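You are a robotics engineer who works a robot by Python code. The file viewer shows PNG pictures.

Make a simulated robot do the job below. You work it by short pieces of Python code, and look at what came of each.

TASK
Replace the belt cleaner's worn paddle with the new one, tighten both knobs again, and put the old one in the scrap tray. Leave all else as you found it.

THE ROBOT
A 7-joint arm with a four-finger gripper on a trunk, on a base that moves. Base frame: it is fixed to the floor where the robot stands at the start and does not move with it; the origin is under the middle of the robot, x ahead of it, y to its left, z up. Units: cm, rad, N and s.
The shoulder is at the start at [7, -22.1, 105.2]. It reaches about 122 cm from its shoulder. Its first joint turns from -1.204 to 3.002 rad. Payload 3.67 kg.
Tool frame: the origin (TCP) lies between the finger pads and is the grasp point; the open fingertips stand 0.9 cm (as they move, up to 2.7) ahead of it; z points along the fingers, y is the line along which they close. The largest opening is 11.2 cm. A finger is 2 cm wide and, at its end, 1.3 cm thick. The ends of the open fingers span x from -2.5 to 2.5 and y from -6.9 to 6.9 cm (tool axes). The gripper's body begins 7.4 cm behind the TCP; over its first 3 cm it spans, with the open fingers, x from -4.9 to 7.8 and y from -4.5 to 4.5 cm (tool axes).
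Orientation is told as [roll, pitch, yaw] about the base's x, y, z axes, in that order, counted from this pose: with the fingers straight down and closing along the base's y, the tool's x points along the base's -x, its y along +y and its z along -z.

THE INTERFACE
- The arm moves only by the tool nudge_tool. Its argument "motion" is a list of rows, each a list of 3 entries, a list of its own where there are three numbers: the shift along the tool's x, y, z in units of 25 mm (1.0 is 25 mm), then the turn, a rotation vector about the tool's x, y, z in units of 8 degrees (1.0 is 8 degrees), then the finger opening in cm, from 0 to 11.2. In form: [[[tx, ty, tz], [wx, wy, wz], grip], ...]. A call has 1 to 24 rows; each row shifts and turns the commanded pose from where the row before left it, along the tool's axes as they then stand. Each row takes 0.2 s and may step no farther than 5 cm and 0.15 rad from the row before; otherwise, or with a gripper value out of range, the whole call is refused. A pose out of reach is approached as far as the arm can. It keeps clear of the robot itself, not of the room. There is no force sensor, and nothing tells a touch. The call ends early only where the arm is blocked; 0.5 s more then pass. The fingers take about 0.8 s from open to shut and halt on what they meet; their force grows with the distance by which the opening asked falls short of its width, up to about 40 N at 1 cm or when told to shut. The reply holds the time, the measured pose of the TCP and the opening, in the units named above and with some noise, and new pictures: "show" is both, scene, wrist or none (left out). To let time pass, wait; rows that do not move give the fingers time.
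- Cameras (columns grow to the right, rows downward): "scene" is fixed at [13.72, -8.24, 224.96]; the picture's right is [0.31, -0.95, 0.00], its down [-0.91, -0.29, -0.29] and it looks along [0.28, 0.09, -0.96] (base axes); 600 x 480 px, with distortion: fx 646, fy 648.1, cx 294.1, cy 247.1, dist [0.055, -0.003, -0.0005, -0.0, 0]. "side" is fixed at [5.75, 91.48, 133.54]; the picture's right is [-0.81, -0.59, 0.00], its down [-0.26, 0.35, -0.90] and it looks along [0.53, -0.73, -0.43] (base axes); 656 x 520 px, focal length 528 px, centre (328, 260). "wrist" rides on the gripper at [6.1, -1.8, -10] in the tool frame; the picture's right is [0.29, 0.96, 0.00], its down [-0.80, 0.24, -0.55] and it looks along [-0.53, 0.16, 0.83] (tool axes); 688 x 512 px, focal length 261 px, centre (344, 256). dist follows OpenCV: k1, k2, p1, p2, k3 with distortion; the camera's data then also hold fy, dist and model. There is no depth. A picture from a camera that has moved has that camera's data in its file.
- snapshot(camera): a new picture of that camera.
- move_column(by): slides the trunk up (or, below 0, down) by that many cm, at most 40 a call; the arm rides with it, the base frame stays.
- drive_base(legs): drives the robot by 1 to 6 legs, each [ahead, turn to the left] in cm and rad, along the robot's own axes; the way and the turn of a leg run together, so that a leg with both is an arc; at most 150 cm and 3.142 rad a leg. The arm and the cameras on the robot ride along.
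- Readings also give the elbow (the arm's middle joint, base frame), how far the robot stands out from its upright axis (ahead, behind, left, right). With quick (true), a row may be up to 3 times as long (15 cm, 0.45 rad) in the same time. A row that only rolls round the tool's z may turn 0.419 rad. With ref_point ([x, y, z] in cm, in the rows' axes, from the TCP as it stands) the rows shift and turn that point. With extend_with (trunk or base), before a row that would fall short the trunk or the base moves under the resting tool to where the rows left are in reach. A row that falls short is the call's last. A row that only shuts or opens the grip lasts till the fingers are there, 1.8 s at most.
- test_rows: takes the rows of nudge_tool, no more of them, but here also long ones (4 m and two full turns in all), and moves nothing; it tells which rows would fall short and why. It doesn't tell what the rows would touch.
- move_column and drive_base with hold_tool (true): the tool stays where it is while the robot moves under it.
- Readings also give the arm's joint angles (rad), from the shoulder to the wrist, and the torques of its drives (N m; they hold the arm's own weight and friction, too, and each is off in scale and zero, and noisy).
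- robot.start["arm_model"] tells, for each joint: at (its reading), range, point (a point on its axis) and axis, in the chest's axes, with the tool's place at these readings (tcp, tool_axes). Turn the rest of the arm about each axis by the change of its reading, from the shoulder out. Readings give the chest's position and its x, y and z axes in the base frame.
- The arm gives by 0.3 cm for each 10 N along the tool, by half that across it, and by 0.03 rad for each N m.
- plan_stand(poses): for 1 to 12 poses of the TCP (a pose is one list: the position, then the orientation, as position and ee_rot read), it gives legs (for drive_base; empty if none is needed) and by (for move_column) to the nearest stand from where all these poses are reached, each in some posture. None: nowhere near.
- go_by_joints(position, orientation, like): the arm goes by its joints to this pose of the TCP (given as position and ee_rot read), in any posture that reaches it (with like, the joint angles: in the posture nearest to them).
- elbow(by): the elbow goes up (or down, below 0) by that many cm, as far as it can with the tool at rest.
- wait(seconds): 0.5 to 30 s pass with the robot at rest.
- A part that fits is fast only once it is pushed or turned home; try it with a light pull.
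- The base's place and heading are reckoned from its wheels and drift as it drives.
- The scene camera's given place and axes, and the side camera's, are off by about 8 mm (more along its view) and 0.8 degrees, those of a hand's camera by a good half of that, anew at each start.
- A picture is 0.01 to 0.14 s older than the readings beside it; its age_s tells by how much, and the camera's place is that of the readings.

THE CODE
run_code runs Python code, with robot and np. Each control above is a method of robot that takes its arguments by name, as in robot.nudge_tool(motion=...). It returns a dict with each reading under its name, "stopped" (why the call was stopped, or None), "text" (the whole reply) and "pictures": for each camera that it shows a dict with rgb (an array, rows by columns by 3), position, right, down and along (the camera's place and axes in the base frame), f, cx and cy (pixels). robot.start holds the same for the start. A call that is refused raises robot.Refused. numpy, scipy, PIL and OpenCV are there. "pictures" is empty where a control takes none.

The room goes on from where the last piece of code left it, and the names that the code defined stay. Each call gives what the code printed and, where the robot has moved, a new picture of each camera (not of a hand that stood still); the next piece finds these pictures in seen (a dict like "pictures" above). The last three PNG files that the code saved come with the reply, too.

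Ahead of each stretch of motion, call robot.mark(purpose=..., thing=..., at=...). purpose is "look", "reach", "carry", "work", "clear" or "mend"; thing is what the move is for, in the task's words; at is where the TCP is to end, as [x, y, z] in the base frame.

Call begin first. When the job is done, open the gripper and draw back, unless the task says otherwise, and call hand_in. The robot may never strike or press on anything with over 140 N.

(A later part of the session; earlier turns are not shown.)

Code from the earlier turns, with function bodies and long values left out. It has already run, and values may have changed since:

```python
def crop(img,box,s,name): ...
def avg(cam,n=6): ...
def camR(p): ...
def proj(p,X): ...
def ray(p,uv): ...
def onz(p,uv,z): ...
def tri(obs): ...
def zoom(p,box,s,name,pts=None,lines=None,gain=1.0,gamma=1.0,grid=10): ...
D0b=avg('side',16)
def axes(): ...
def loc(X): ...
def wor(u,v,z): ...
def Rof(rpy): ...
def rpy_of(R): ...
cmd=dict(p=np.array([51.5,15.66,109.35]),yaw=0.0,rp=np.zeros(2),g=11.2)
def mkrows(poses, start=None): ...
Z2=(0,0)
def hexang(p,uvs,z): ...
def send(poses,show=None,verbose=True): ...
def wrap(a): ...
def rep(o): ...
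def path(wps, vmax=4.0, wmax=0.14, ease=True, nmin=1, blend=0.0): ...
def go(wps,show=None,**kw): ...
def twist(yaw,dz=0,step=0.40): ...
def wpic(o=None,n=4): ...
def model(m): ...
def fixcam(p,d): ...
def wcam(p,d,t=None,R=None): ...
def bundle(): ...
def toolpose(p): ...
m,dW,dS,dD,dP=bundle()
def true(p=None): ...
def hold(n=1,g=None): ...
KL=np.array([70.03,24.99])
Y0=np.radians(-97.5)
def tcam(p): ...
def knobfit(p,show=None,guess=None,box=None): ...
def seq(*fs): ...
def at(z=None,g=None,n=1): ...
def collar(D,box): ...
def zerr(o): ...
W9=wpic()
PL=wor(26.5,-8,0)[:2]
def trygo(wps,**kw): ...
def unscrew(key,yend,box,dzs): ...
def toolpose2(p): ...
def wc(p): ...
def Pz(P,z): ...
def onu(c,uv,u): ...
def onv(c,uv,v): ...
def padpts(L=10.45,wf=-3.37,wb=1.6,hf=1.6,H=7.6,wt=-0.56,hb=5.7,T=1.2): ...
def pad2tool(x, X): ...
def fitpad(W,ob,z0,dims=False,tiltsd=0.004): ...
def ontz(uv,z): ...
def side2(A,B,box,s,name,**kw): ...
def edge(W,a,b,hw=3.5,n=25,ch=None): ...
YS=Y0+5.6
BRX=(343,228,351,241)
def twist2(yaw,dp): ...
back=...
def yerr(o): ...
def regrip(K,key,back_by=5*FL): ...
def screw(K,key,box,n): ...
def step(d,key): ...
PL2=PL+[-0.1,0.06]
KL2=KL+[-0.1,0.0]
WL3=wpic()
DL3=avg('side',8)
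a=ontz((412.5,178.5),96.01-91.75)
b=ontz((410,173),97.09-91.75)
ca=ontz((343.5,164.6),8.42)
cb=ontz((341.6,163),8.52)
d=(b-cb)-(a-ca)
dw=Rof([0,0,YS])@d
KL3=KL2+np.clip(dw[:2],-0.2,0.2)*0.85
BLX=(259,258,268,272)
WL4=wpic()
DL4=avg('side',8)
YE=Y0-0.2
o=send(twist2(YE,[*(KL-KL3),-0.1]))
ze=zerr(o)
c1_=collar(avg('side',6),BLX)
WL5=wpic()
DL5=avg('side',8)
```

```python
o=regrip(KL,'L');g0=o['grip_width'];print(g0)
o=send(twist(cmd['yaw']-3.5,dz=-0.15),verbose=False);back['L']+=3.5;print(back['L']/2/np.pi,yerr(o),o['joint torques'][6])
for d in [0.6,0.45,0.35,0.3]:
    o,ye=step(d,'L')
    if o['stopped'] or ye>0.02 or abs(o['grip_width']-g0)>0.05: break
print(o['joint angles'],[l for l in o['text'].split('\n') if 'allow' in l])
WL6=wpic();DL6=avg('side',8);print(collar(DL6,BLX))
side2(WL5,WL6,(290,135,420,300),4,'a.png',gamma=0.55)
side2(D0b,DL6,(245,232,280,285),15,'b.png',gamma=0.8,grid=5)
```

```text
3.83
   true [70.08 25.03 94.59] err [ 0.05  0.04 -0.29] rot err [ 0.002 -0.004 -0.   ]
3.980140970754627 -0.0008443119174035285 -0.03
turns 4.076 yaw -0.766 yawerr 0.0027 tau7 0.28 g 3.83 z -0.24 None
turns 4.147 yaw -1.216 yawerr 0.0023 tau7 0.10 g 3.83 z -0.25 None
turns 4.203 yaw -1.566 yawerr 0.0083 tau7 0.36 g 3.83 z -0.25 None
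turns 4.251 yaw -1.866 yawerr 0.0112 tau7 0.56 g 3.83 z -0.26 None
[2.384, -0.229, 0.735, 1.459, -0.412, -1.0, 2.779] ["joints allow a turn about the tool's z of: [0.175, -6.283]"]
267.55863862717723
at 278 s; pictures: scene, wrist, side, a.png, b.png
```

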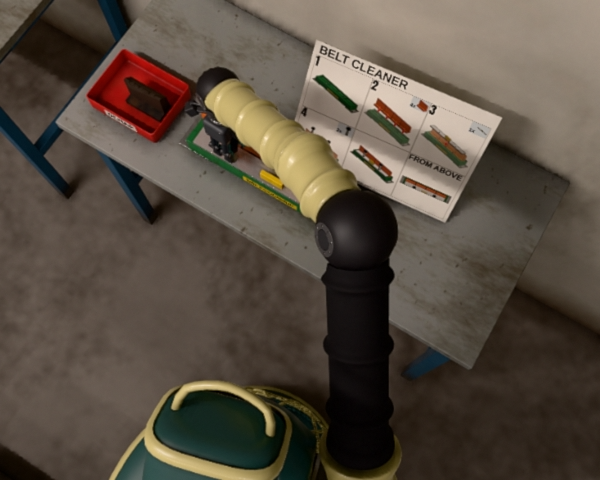

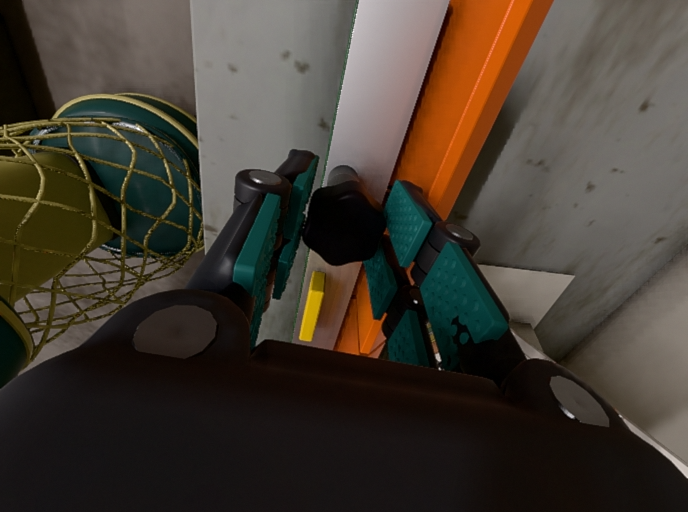

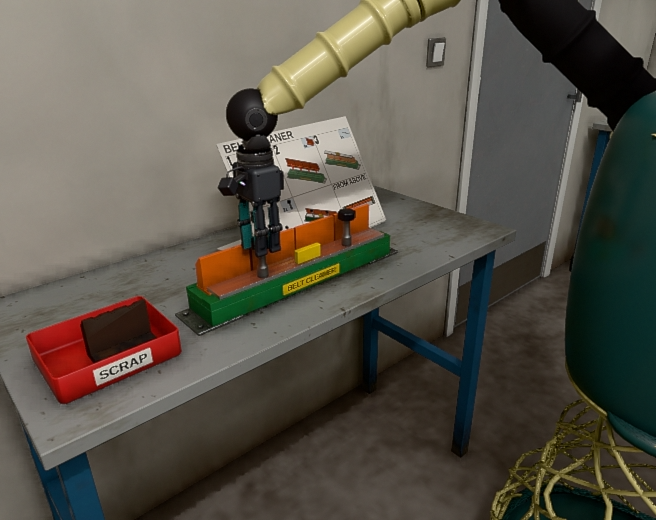

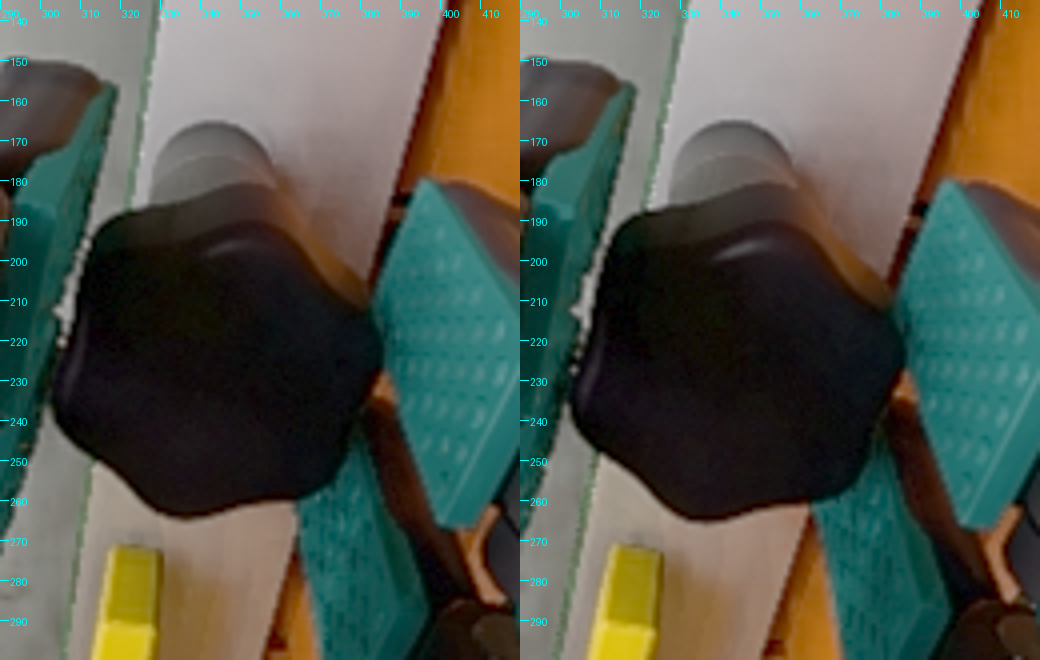

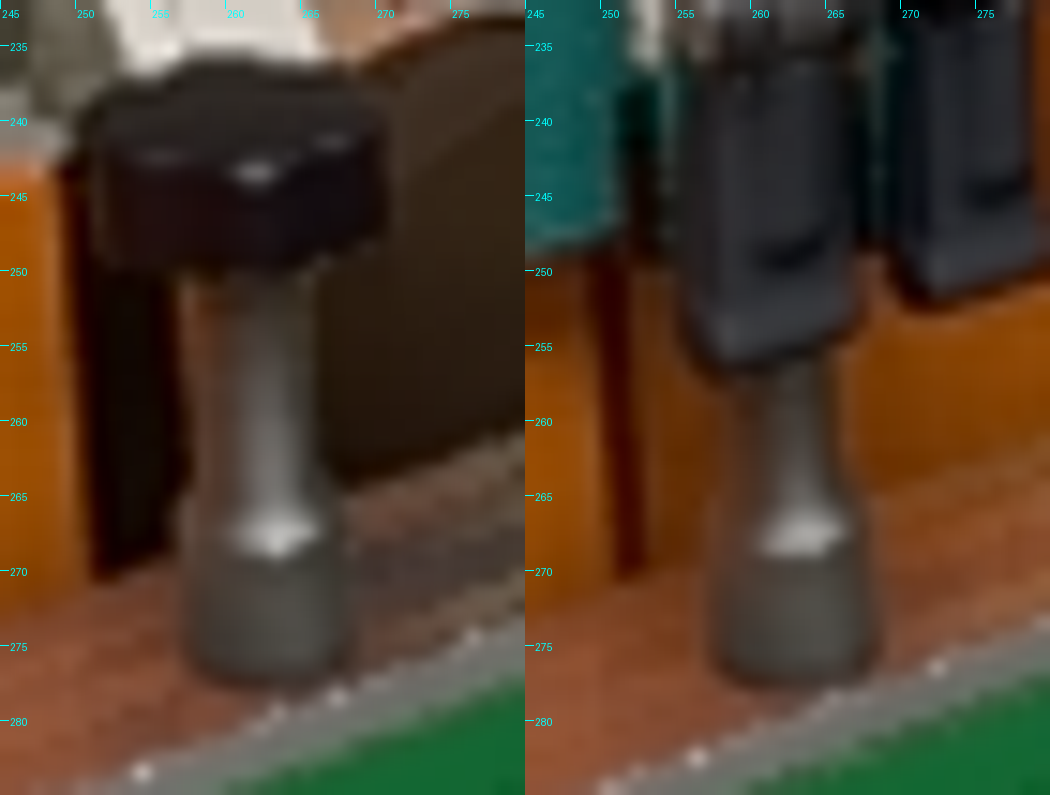

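```python
o,ye=step(0.16,'L');print(o['joint angles'])
WL7=wpic()
END=np.array([56.0,19.0,108.0])
robot.mark(purpose='clear',thing='left knob',at=list(END))
o=send([(Pz(KL,94.8),cmd['yaw']+0.012,Z2,3.9),(Pz(KL,94.95),cmd['yaw']+0.012,Z2,5.4)],verbose=False)
o=go([dict(p=Pz(KL,99.5),v=1.8,g=6.5),dict(p=END,yaw=-1.0,g=11.2)],vmax=3.2,blend=0.6)
WE=wpic();DE=avg('side',10);SE=avg('scene',10)
print(collar(DE,BLX),collar(D0b,BLX),collar(DE,BRX),collar(D0b,BRX))
side2(D0b,DE,(175,190,405,345),2.6,'a.png',gamma=0.8,grid=0)
zoom(DE,(175,190,405,345),5,'b.png',gamma=0.8,grid=0)
zoom(WE,(170,60,520,360),3,'c.png',gamma=0.7,grid=0)
```

```text
turns 4.276 yaw -2.026 yawerr 0.0170 tau7 0.37 g 3.83 z -0.26 None
[2.402, -0.246, 0.71, 1.459, -0.37, -0.991, 2.906]
t 282.3 pos [55.81, 18.98, 107.88] err [-0.19 -0.02 -0.12] rot err [-0.001  0.004 -0.002] g 11.17 
   q [2.552, 0.058, 1.021, 1.785, -0.579, -1.134, 2.196] tau [28.0, 13.99, 6.64, -16.99, 0.06, 0.05, 0.03]
267.5018000949719 267.44862349330486 236.8770098666995 236.77164004829444
at 282 s; pictures: scene, wrist, side, a.png, b.png, c.png
```

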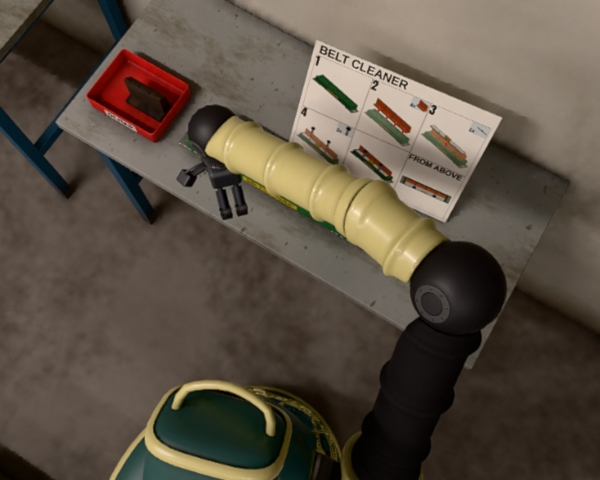

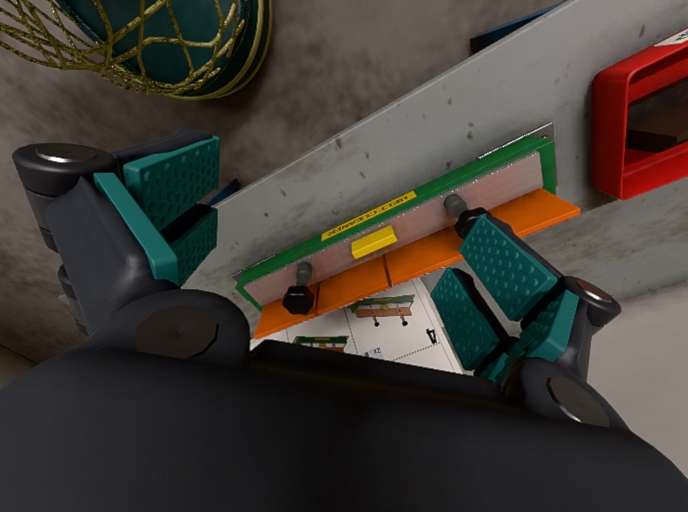

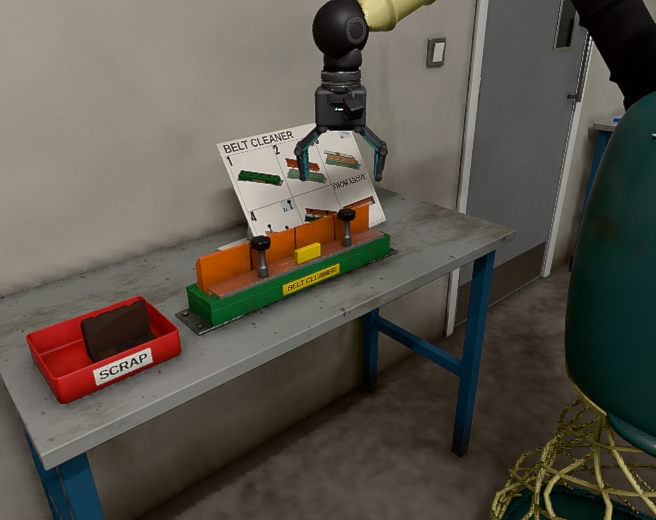

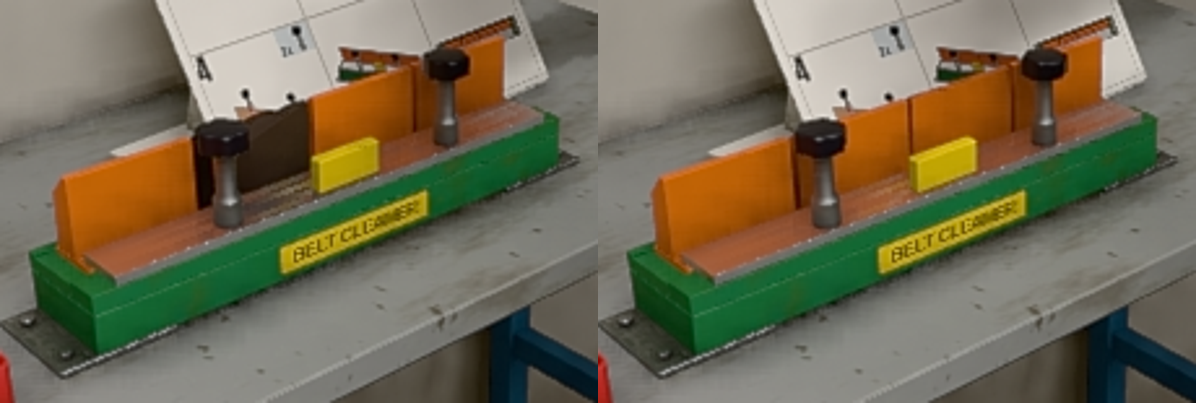

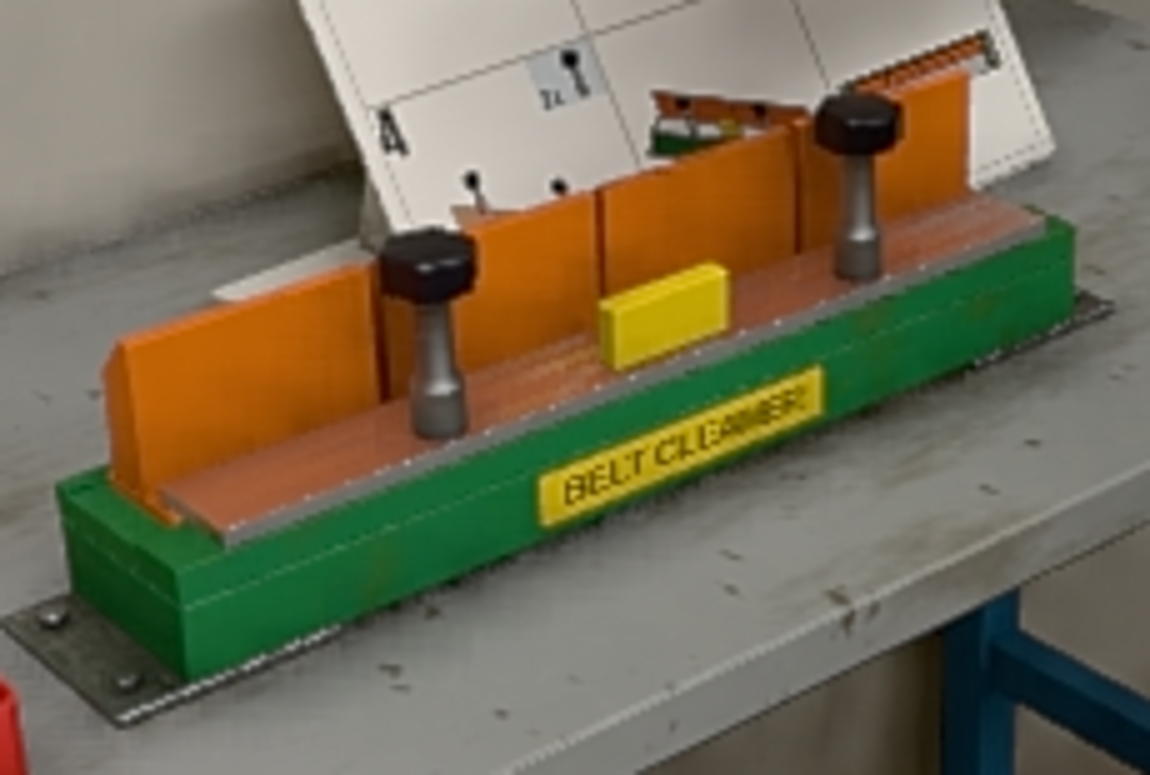

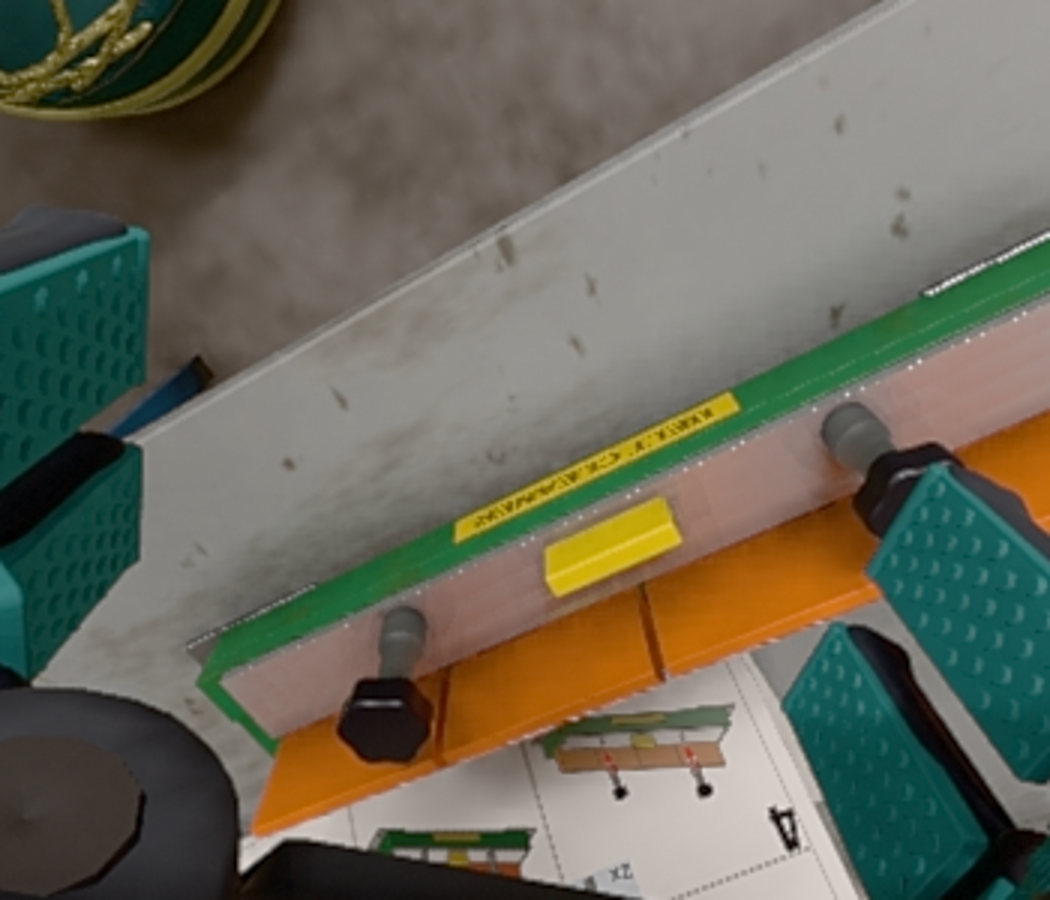

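Request:
hand_in()

```text
Handed in.
```

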